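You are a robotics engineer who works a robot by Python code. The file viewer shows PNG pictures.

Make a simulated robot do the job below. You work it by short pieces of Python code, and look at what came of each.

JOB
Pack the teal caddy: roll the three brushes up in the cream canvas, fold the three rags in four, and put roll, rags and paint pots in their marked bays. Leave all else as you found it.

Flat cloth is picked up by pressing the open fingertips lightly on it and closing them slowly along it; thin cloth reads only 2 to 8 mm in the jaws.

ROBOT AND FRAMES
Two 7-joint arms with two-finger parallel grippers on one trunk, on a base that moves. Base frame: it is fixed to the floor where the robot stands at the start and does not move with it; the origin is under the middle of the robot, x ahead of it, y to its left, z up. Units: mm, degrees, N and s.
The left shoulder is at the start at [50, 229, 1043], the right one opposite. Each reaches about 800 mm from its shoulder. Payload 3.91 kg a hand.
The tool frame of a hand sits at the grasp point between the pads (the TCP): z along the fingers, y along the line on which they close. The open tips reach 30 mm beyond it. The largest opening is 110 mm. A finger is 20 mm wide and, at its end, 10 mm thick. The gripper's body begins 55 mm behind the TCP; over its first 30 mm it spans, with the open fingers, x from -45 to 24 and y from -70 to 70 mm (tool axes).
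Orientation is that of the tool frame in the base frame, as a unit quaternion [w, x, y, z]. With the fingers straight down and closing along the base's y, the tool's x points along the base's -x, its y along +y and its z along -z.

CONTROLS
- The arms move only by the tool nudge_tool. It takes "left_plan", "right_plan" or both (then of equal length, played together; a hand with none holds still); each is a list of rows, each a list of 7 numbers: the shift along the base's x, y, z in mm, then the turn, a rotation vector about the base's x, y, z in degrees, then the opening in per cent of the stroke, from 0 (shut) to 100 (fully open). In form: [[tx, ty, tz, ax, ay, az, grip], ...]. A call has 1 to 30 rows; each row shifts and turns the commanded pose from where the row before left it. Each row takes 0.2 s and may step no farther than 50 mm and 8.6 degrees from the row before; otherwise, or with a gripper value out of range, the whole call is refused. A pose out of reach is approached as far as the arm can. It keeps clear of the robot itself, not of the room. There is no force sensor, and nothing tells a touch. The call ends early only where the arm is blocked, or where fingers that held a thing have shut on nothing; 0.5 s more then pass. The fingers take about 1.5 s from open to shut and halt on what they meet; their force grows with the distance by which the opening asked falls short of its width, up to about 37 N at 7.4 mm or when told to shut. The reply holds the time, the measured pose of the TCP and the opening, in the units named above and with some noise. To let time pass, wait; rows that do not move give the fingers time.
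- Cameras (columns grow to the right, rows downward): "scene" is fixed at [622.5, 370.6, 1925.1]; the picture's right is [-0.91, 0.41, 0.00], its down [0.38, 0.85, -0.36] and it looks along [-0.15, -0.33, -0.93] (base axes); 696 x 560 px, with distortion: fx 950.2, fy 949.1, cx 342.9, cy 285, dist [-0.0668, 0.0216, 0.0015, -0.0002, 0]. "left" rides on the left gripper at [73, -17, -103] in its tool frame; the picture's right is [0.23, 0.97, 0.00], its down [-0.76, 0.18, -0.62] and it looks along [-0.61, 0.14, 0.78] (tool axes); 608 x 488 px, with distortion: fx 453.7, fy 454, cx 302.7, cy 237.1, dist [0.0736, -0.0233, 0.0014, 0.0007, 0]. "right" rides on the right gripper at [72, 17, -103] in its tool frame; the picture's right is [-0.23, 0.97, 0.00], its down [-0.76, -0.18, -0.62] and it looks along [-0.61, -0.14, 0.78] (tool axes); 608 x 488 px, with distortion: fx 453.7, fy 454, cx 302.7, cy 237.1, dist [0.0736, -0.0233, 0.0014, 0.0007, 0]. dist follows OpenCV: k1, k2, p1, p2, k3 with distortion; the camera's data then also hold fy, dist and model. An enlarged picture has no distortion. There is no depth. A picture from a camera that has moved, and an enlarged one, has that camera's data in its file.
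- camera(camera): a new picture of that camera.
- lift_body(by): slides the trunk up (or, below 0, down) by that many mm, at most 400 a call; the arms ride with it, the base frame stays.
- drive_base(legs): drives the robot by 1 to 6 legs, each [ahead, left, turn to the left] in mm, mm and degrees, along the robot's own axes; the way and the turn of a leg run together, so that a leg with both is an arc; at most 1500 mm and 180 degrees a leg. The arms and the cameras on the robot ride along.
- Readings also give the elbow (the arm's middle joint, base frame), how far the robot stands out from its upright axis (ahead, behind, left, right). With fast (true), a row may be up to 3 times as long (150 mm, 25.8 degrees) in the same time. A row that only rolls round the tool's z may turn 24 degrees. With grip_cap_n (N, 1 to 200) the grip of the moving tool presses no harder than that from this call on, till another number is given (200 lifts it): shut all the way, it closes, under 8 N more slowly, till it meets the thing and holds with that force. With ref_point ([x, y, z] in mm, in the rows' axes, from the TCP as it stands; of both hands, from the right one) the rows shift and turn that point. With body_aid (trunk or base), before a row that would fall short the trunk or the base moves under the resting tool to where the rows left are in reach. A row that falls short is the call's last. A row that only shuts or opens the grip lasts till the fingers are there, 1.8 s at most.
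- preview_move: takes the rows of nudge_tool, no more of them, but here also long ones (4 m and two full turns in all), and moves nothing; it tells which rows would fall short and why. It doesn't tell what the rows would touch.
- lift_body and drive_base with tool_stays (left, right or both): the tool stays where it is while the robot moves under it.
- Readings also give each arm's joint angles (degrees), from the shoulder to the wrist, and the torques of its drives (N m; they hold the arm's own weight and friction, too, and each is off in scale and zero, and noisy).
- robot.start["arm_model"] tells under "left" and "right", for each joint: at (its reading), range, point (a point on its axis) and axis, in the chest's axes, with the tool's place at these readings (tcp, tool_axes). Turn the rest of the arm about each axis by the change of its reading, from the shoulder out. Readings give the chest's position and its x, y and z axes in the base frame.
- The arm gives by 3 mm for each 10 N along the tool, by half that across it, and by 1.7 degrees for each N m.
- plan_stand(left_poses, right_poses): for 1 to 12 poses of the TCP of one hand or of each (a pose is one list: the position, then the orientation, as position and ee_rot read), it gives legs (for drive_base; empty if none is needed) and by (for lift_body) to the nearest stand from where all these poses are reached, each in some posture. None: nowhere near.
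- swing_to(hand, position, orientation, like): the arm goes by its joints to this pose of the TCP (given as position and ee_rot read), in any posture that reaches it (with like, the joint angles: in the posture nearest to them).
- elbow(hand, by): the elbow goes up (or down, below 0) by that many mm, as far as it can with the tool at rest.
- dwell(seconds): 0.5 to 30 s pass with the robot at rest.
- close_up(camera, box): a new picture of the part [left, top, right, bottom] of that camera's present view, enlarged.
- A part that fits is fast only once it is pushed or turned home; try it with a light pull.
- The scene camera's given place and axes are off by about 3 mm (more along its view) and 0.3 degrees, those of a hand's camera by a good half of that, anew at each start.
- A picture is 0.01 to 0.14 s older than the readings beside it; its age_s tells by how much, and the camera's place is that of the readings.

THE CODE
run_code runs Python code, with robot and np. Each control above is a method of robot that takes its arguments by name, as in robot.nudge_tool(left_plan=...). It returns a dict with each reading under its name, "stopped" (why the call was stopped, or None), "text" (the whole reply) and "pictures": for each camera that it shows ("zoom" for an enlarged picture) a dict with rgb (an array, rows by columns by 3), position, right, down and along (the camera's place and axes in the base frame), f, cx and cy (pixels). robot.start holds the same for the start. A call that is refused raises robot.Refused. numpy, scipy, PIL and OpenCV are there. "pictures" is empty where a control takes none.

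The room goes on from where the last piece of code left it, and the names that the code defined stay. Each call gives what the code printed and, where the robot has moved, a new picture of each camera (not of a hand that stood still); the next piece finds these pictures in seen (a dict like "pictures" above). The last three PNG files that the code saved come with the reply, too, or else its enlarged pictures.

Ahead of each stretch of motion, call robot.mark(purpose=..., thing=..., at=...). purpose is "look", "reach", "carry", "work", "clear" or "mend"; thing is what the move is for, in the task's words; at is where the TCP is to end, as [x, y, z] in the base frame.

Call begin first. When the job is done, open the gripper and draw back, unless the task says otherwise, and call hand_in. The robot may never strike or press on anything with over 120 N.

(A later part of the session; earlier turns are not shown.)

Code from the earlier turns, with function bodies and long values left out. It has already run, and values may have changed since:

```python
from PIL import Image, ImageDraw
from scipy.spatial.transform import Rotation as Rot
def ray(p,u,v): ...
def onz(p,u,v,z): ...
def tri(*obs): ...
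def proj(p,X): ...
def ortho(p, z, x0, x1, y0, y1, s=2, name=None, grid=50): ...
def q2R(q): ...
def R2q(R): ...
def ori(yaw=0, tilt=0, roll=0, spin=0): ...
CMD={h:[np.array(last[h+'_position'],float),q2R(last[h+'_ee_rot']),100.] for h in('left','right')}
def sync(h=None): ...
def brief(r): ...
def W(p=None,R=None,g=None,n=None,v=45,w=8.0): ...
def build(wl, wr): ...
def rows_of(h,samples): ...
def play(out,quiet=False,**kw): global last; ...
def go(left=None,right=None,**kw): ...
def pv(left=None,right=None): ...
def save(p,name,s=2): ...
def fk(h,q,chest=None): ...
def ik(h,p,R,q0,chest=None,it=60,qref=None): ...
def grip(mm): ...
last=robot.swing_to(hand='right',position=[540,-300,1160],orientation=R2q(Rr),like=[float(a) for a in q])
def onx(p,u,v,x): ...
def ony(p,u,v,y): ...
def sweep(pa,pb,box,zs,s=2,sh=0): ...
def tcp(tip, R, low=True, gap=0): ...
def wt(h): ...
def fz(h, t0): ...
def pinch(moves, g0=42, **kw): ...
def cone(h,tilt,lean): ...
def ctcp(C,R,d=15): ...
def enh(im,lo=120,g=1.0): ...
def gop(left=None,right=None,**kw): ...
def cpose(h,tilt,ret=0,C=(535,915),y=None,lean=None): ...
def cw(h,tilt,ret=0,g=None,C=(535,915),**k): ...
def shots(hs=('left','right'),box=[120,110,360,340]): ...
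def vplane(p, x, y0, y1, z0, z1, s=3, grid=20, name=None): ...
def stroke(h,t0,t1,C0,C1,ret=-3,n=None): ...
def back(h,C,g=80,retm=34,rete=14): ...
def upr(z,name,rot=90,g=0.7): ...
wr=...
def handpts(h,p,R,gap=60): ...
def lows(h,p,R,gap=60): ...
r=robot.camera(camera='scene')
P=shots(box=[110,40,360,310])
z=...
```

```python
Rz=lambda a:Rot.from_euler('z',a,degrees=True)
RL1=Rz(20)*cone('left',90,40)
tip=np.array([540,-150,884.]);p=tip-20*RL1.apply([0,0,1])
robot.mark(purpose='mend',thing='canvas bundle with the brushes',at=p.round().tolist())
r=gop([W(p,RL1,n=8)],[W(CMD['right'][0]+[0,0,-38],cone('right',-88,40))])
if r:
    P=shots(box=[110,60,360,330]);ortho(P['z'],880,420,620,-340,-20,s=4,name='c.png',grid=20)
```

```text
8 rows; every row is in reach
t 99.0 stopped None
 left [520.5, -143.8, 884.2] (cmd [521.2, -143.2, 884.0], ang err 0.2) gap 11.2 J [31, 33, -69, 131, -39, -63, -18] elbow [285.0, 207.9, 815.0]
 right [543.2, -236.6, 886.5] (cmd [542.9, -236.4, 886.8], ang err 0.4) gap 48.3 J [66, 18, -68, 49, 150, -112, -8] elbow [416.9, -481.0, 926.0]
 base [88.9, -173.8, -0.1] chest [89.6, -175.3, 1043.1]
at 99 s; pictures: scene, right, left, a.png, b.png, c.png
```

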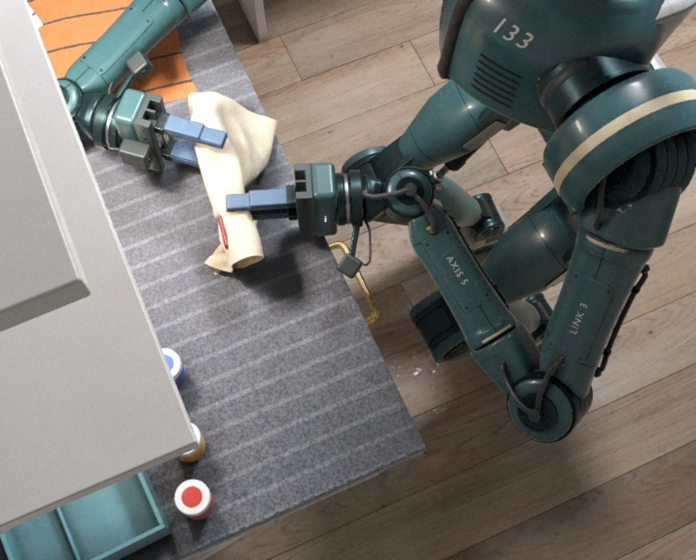

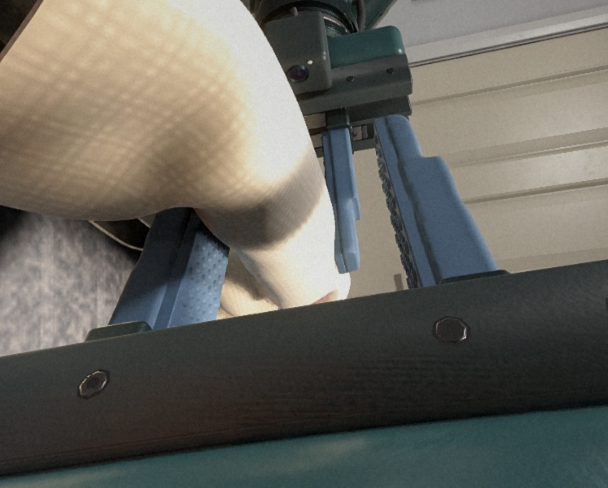

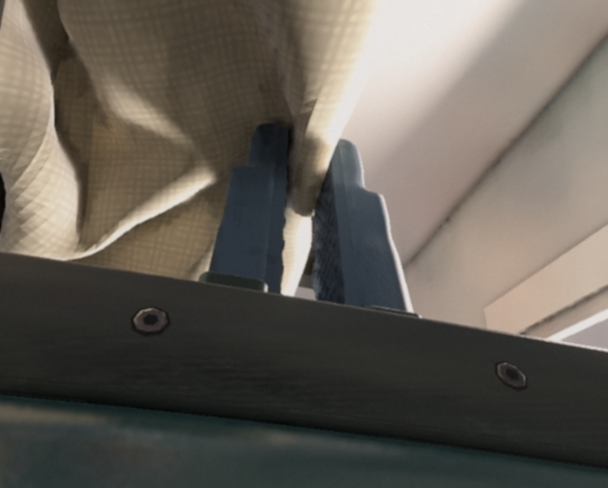

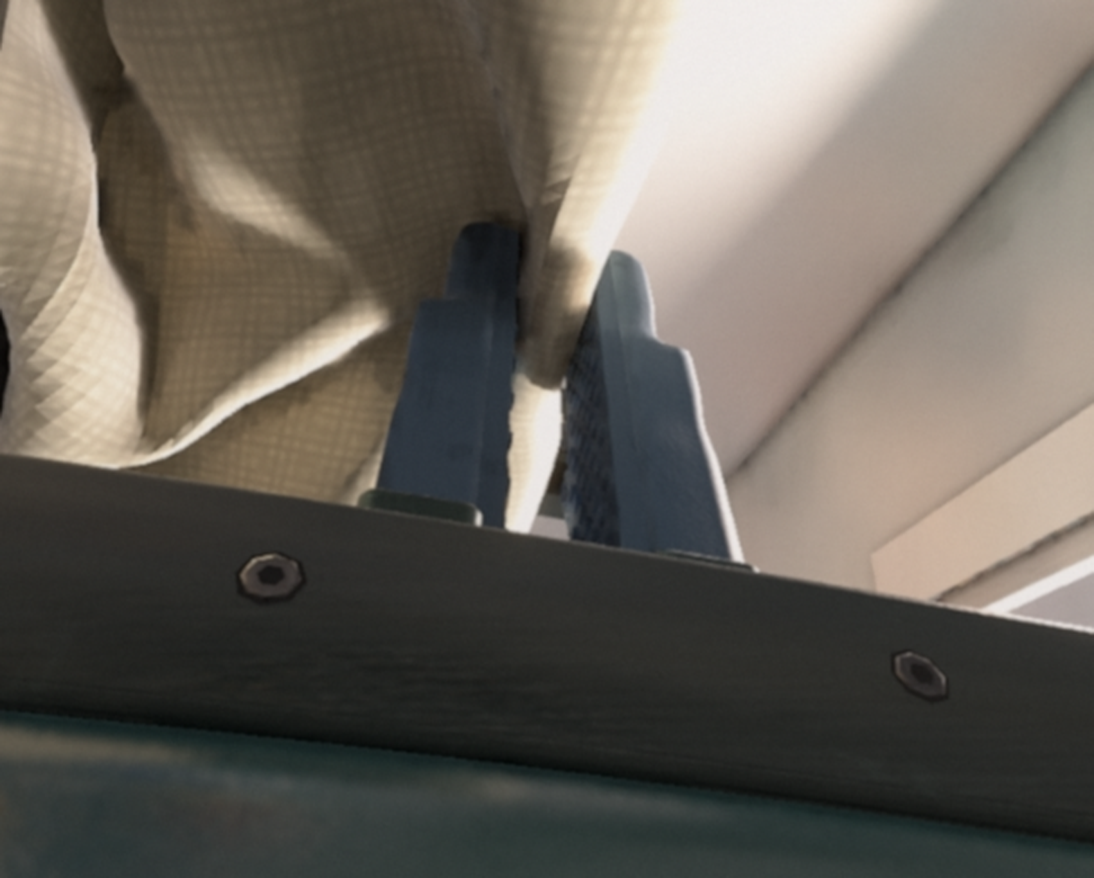

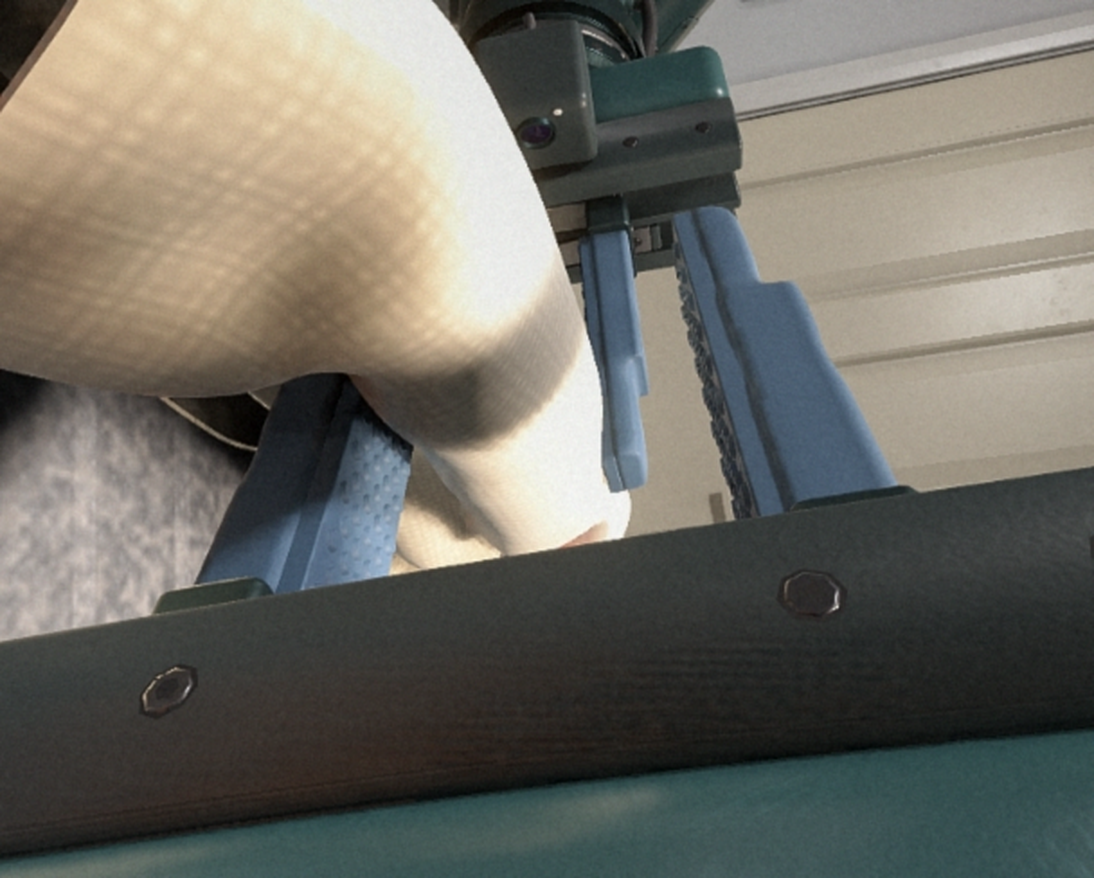

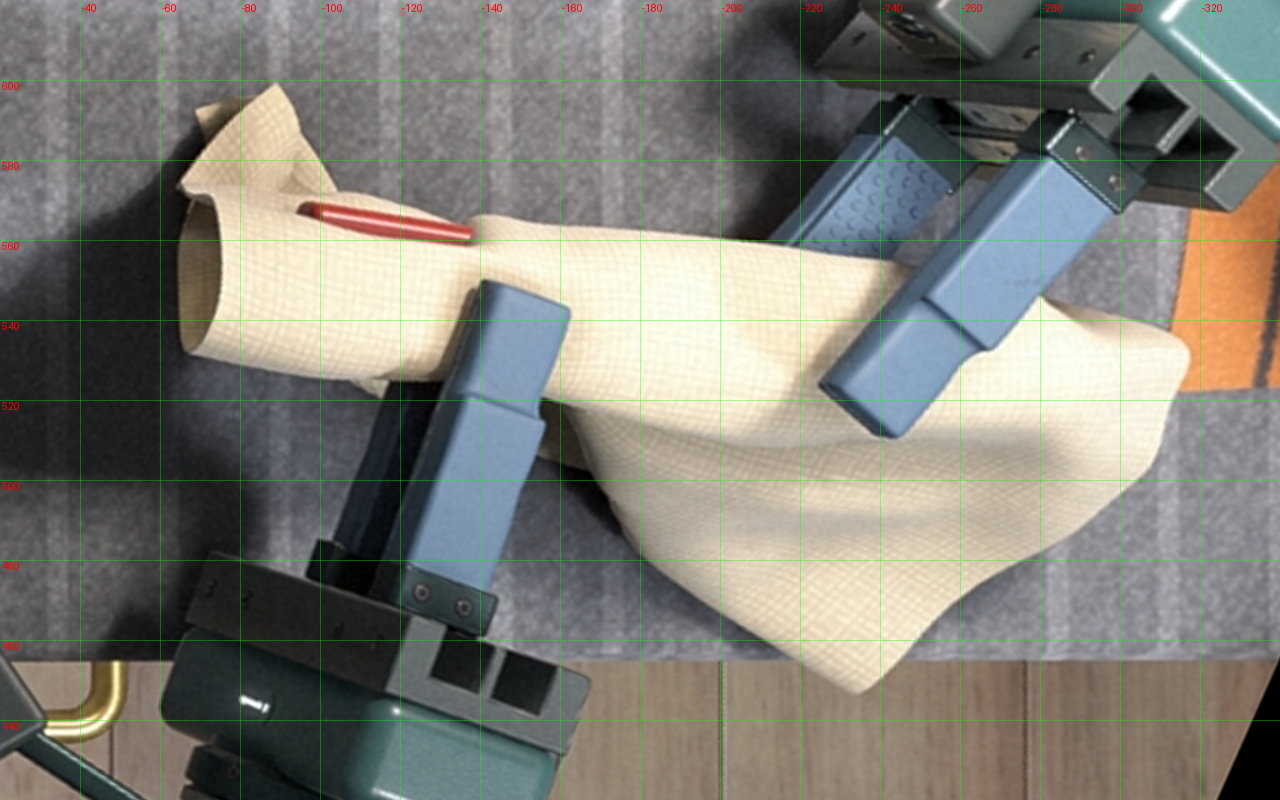

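```python
Ry=lambda a:Rot.from_euler('y',a,degrees=True)
wl=[];wr=[]
for a,x,zl,zr in((18,560,871,875),(36,578,852,860),(50,590,830,850)):
    R=Ry(a)*RL1;p=np.array([x,-150,zl])-20*R.apply([0,0,1]);wl.append(W(p,R,w=5))
    R2=cone('right',-88+a*0.95,40);p2=np.array([x+3+a*0.25,-236,zr]);wr.append(W(p2,R2,w=5))
    print(lows('left',p,R,11),lows('right',p2,R2,48))
robot.mark(purpose='mend',thing='canvas bundle with the brushes',at=p.round().tolist())
r=gop(wl,wr)
if r:
    P=shots(box=[110,80,360,350]);ortho(P['z'],820,420,660,-340,-20,s=4,name='c.png',grid=20)
```

```text
{'body': 823, 'cam': 861, 'fing': 854, 'wrist': 872} {'body': 817, 'cam': 878, 'fing': 835, 'wrist': 865}
{'body': 831, 'cam': 868, 'fing': 833, 'wrist': 905} {'body': 819, 'cam': 866, 'fing': 816, 'wrist': 885}
{'body': 832, 'cam': 866, 'fing': 811, 'wrist': 920} {'body': 824, 'cam': 858, 'fing': 806, 'wrist': 897}
11 rows; every row is in reach
t 101.7 stopped None
 left [577.6, -144.2, 844.7] (cmd [577.9, -143.2, 844.4], ang err 0.2) gap 11.2 J [48, 27, -56, 117, 32, -81, -30] elbow [360.0, 178.1, 863.0]
 right [605.4, -236.5, 849.1] (cmd [605.5, -236.0, 850.0], ang err 0.3) gap 48.3 J [74, 19, -71, 50, 124, -98, -42] elbow [428.2, -487.1, 965.1]
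 base [88.9, -173.8, -0.1] chest [89.6, -175.3, 1043.1]
at 102 s; pictures: scene, right, left, a.png, b.png, c.png
```

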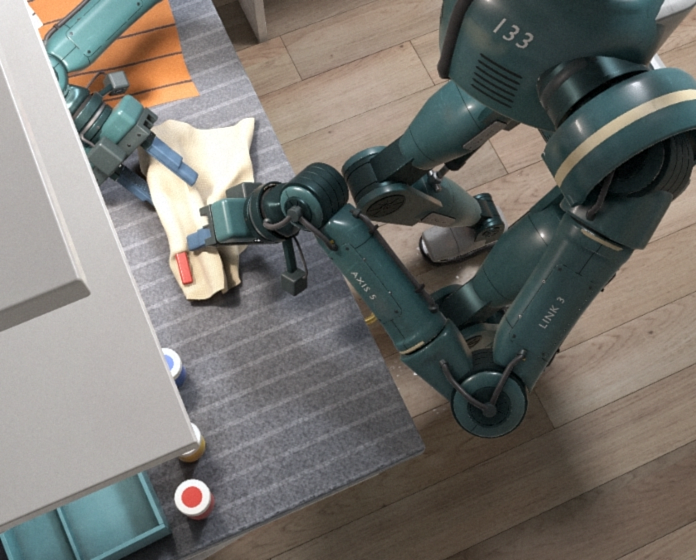

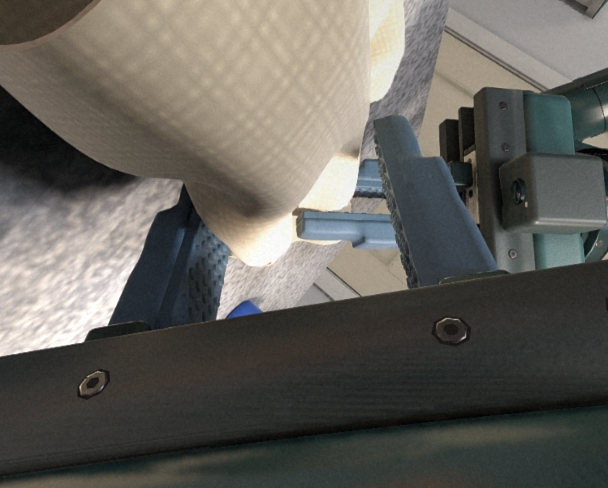

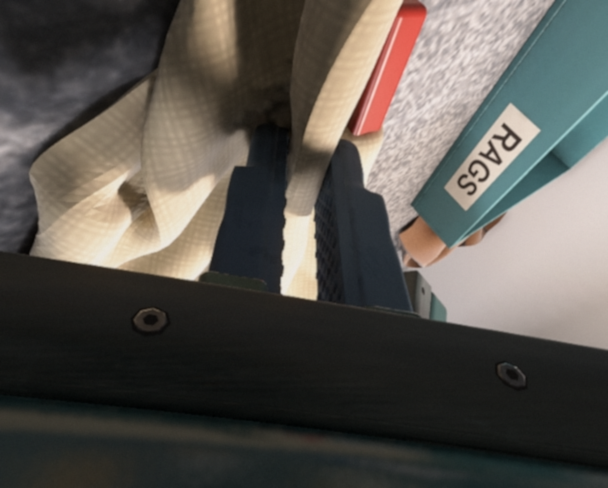

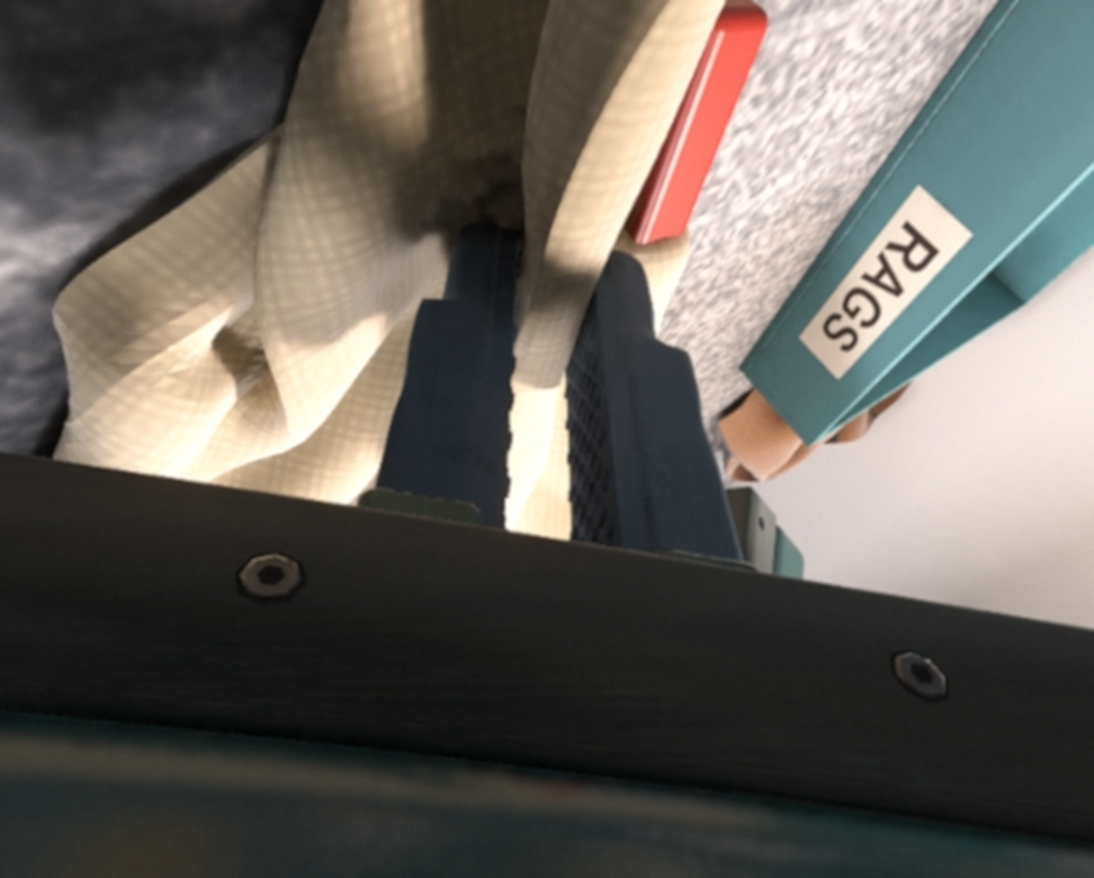

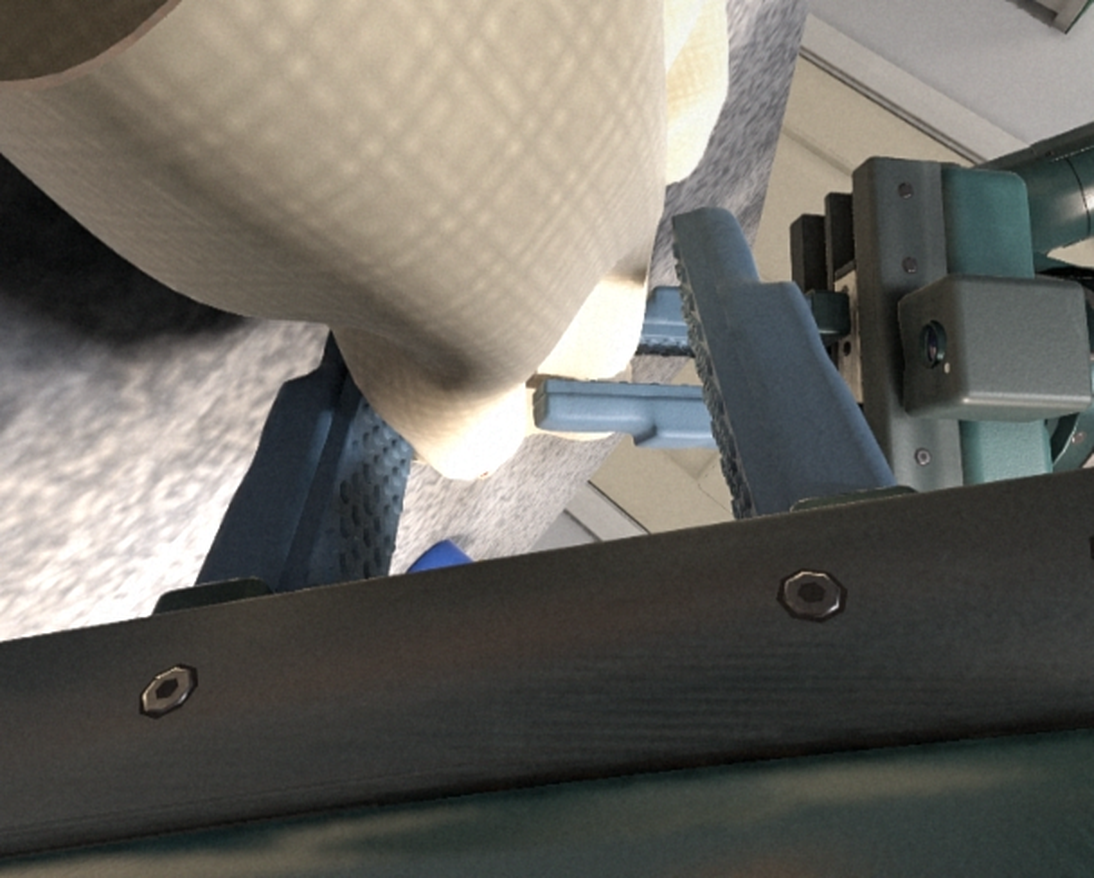

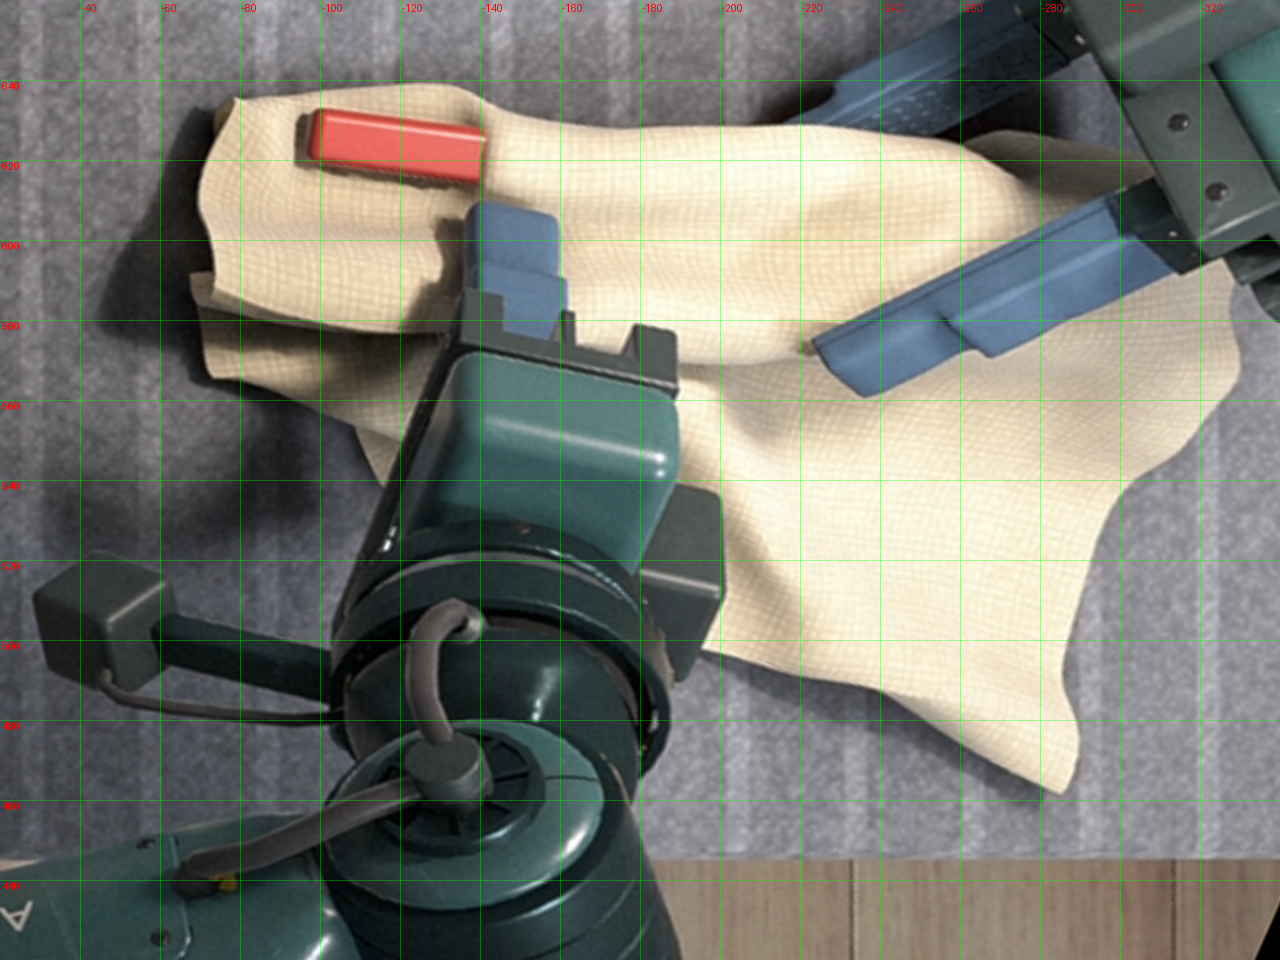

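```python
pR,RR=CMD['right'][0].copy(),CMD['right'][1];pL,RL=CMD['left'][0].copy(),CMD['left'][1]
robot.mark(purpose='clear',thing='canvas bundle with the brushes',at=[600,-330,930])
r=gop([W(),W()],[W(pR+[16,-14,6],cone('right',-34,38),grip(56),v=8),W(pR+[26,-45,45],cone('right',-15,28),v=20)],quiet=True)
if r:
    r=go(left=[W(g=grip(26))],quiet=True)
    r=gop([W(pL-25*RL.apply([0,0,1]),v=12),W([560,-40,925],cone('left',15,10),grip(36))],[W(pR+[15,-60,60],cone('right',-8,18)),W([590,-330,930],cone('right',0,5),grip(44))])
    P=shots(box=[110,80,360,350]);ortho(P['z'],812,420,660,-340,-20,s=4,name='c.png',grid=20)
```

```text
6 rows; every row is in reach
7 rows; every row is in reach
t 106.6 stopped None
 left [559.5, -39.9, 925.2] (cmd [560.0, -40.0, 925.0], ang err 0.4) gap 36.4 J [67, 36, -49, 110, 71, -105, -30] elbow [385.9, 221.1, 955.0]
 right [589.4, -330.0, 929.0] (cmd [590.0, -330.0, 930.0], ang err 0.3) gap 44.2 J [93, 36, -80, 90, 95, -97, -35] elbow [400.2, -572.9, 1058.0]
 base [88.9, -173.8, -0.1] chest [89.6, -175.4, 1043.1]
at 107 s; pictures: scene, right, left, a.png, b.png, c.png
```

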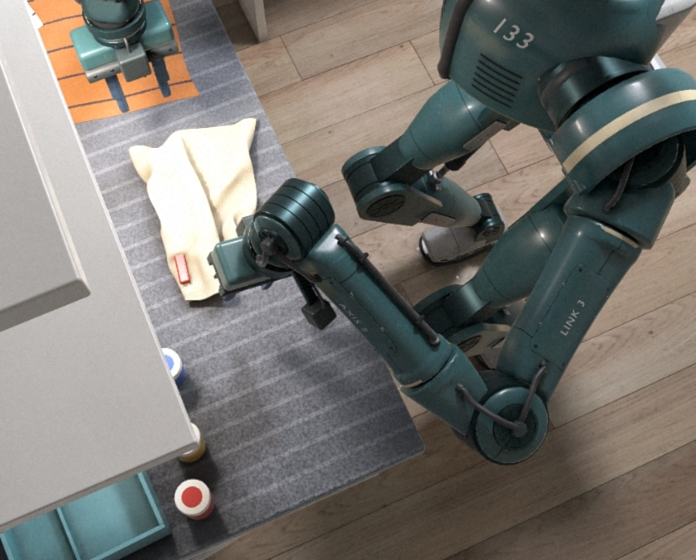

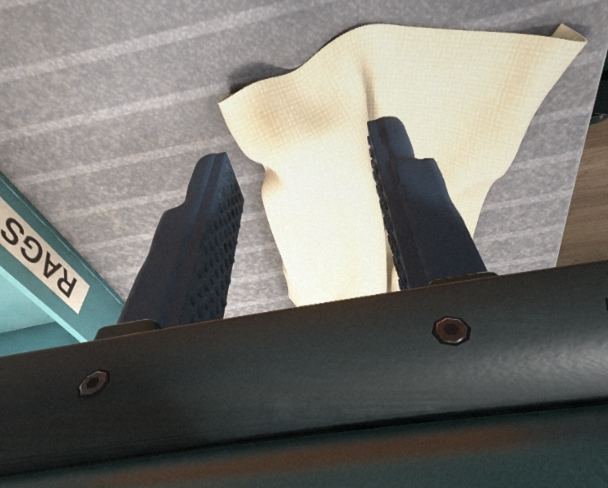

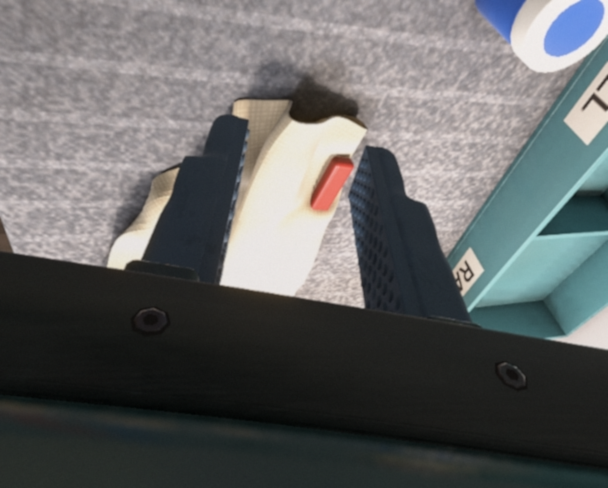

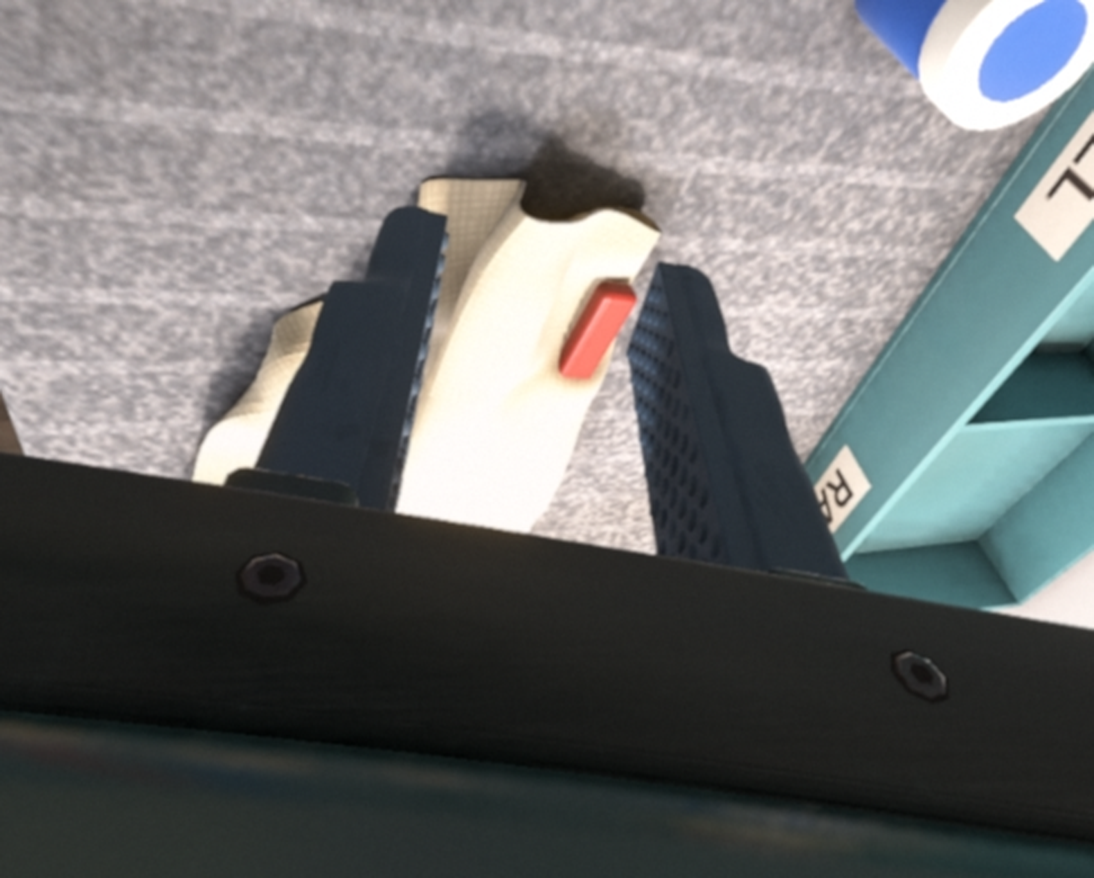

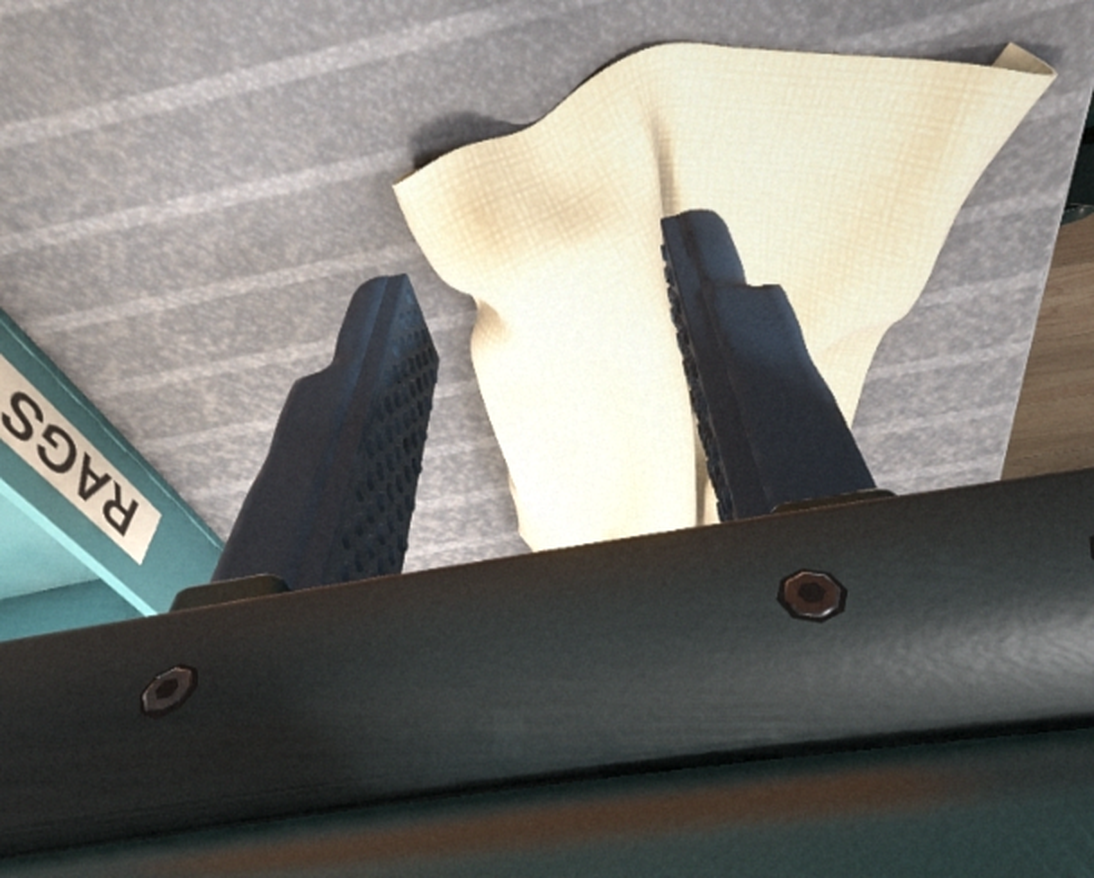

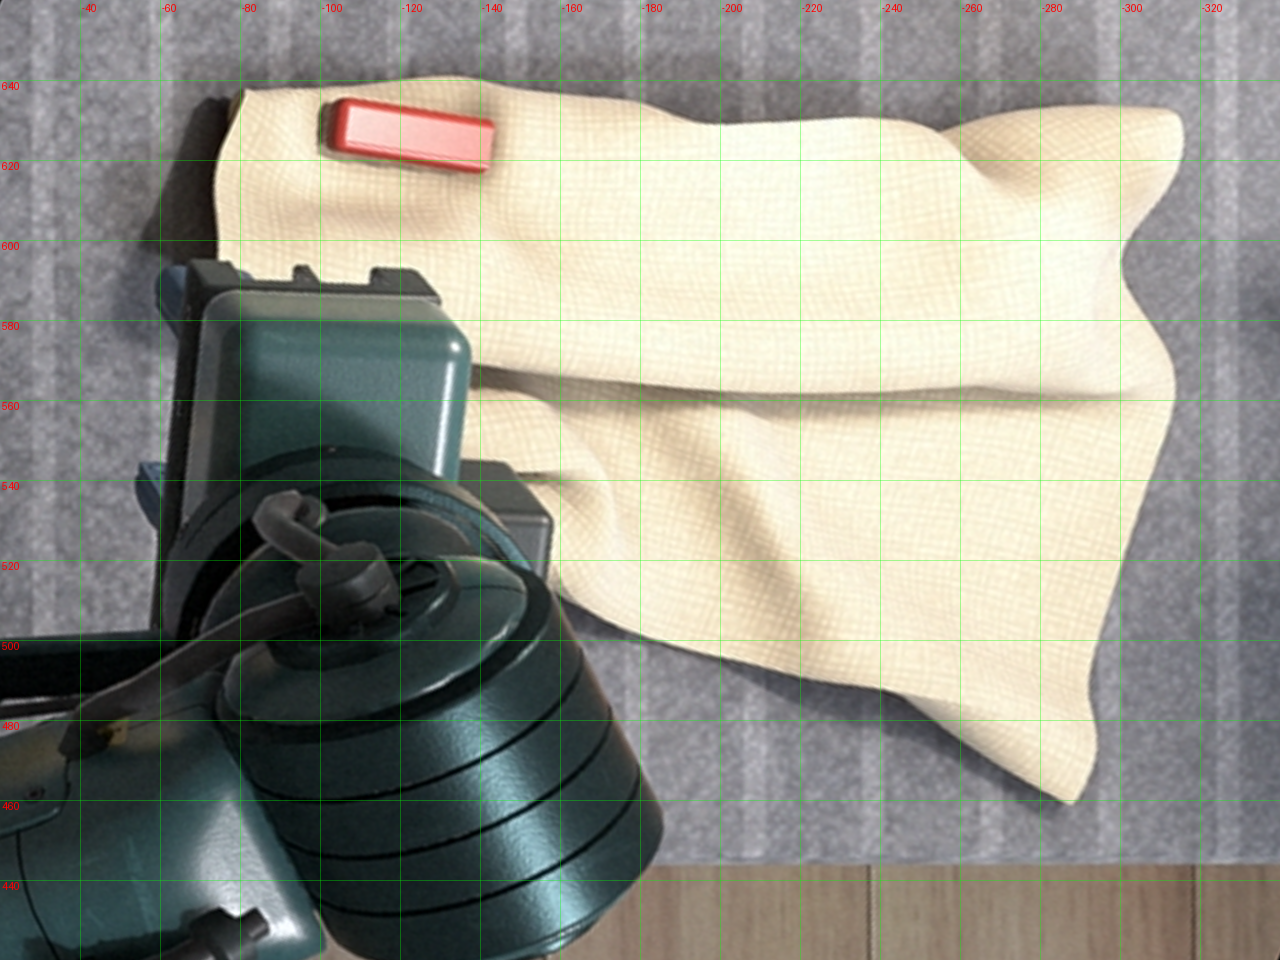

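```python
zl=robot.close_up(camera='left',box=[80,60,420,320])['pictures']['zoom']
zr=robot.close_up(camera='right',box=[190,0,608,320])['pictures']['zoom']
ortho(zl,808,420,660,-340,-20,s=4,name='a.png',grid=20);ortho(zr,808,420,660,-340,-20,s=4,name='b.png',grid=20)
upr(zl,'c.png',180,1.0)
```

```text
at 107 s; pictures: a.png, b.png, c.png
```

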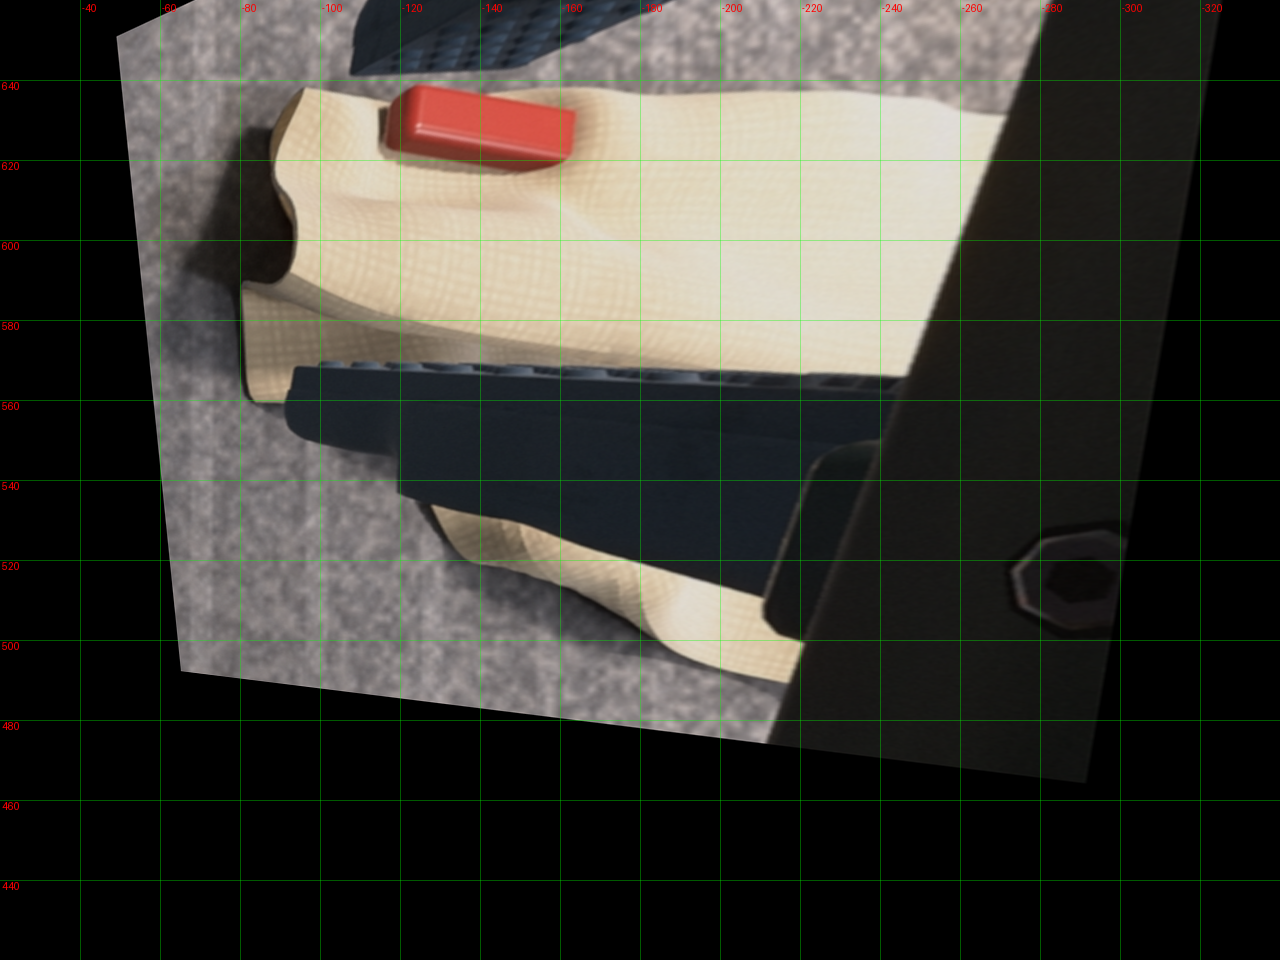

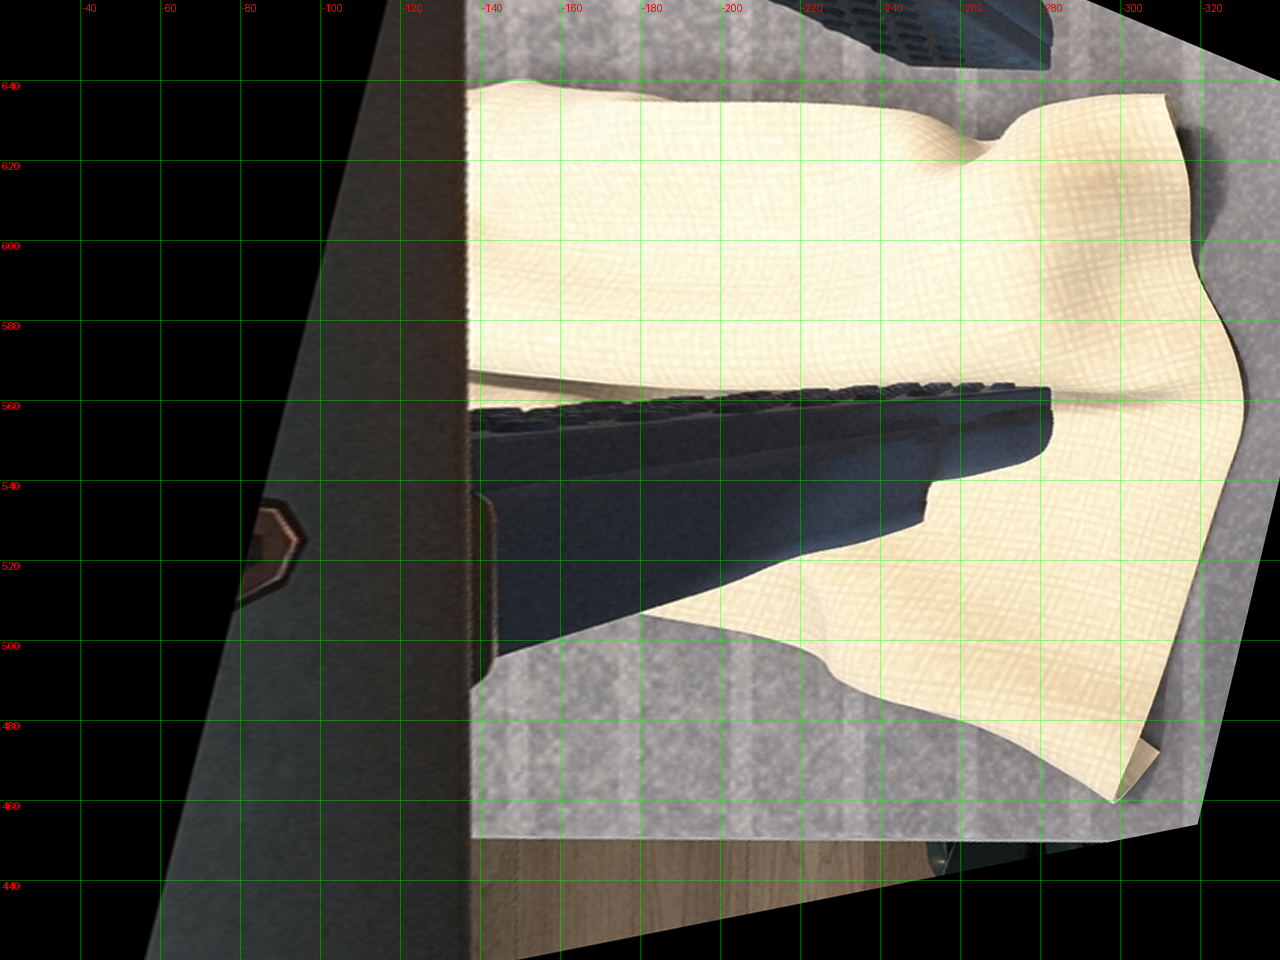

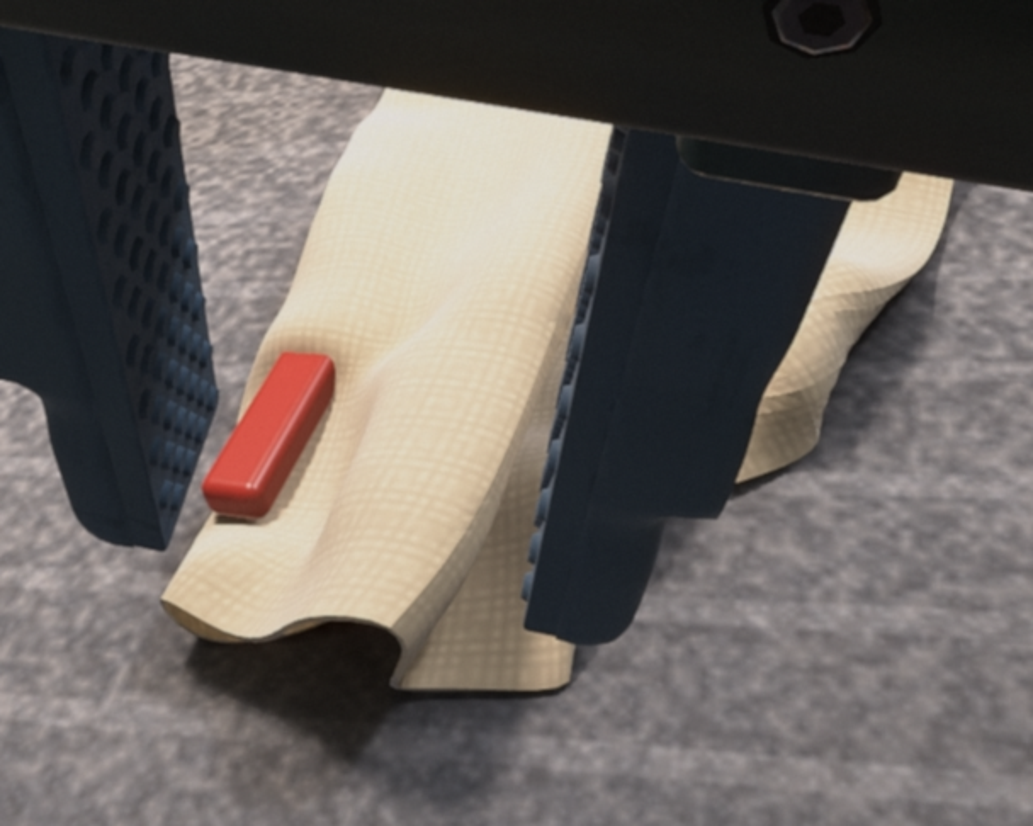

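```python
RLp=ori(-15,0,0,-90);RRp=ori(-20,0,0,90)
pl=np.array([527,-150,832.]);pr=np.array([487,-280,830.5])
robot.mark(purpose='mend',thing='open the cream canvas',at=pl.tolist())
r=gop([W(pl+[0,8,45],RLp,grip(44)),W(pl,v=14)],[W(pr+[0,-5,45],RRp,grip(48)),W(pr,v=14)],quiet=True,grip_cap_n=200)
P=shots(box=None);print(last['left_position'],last['right_position'])
r=pinch({'left':[0,0,0],'right':[0,0,0]},44)
save(robot.camera(camera='left')['pictures']['left'],'c.png',1.5)
```

```text
7 rows; every row is in reach
[526.8, -149.5, 833.7] [486.7, -280.2, 829.7]
t 120.8 stopped None
 left [527.7, -149.9, 835.1] (cmd [527.0, -150.0, 832.0], ang err 0.6) gap 6.5 J [79, 19, -80, 96, 80, -97, -29] elbow [435.0, 134.8, 990.1]
 right [486.1, -280.3, 832.0] (cmd [487.0, -280.0, 830.5], ang err 0.3) gap 8.8 J [86, 36, -89, 113, 86, -90, 7] elbow [402.1, -568.9, 1023.1]
 base [88.9, -173.8, -0.1] chest [89.1, -175.2, 1042.3]
at 121 s; pictures: scene, right, left, a.png, b.png, c.png
```

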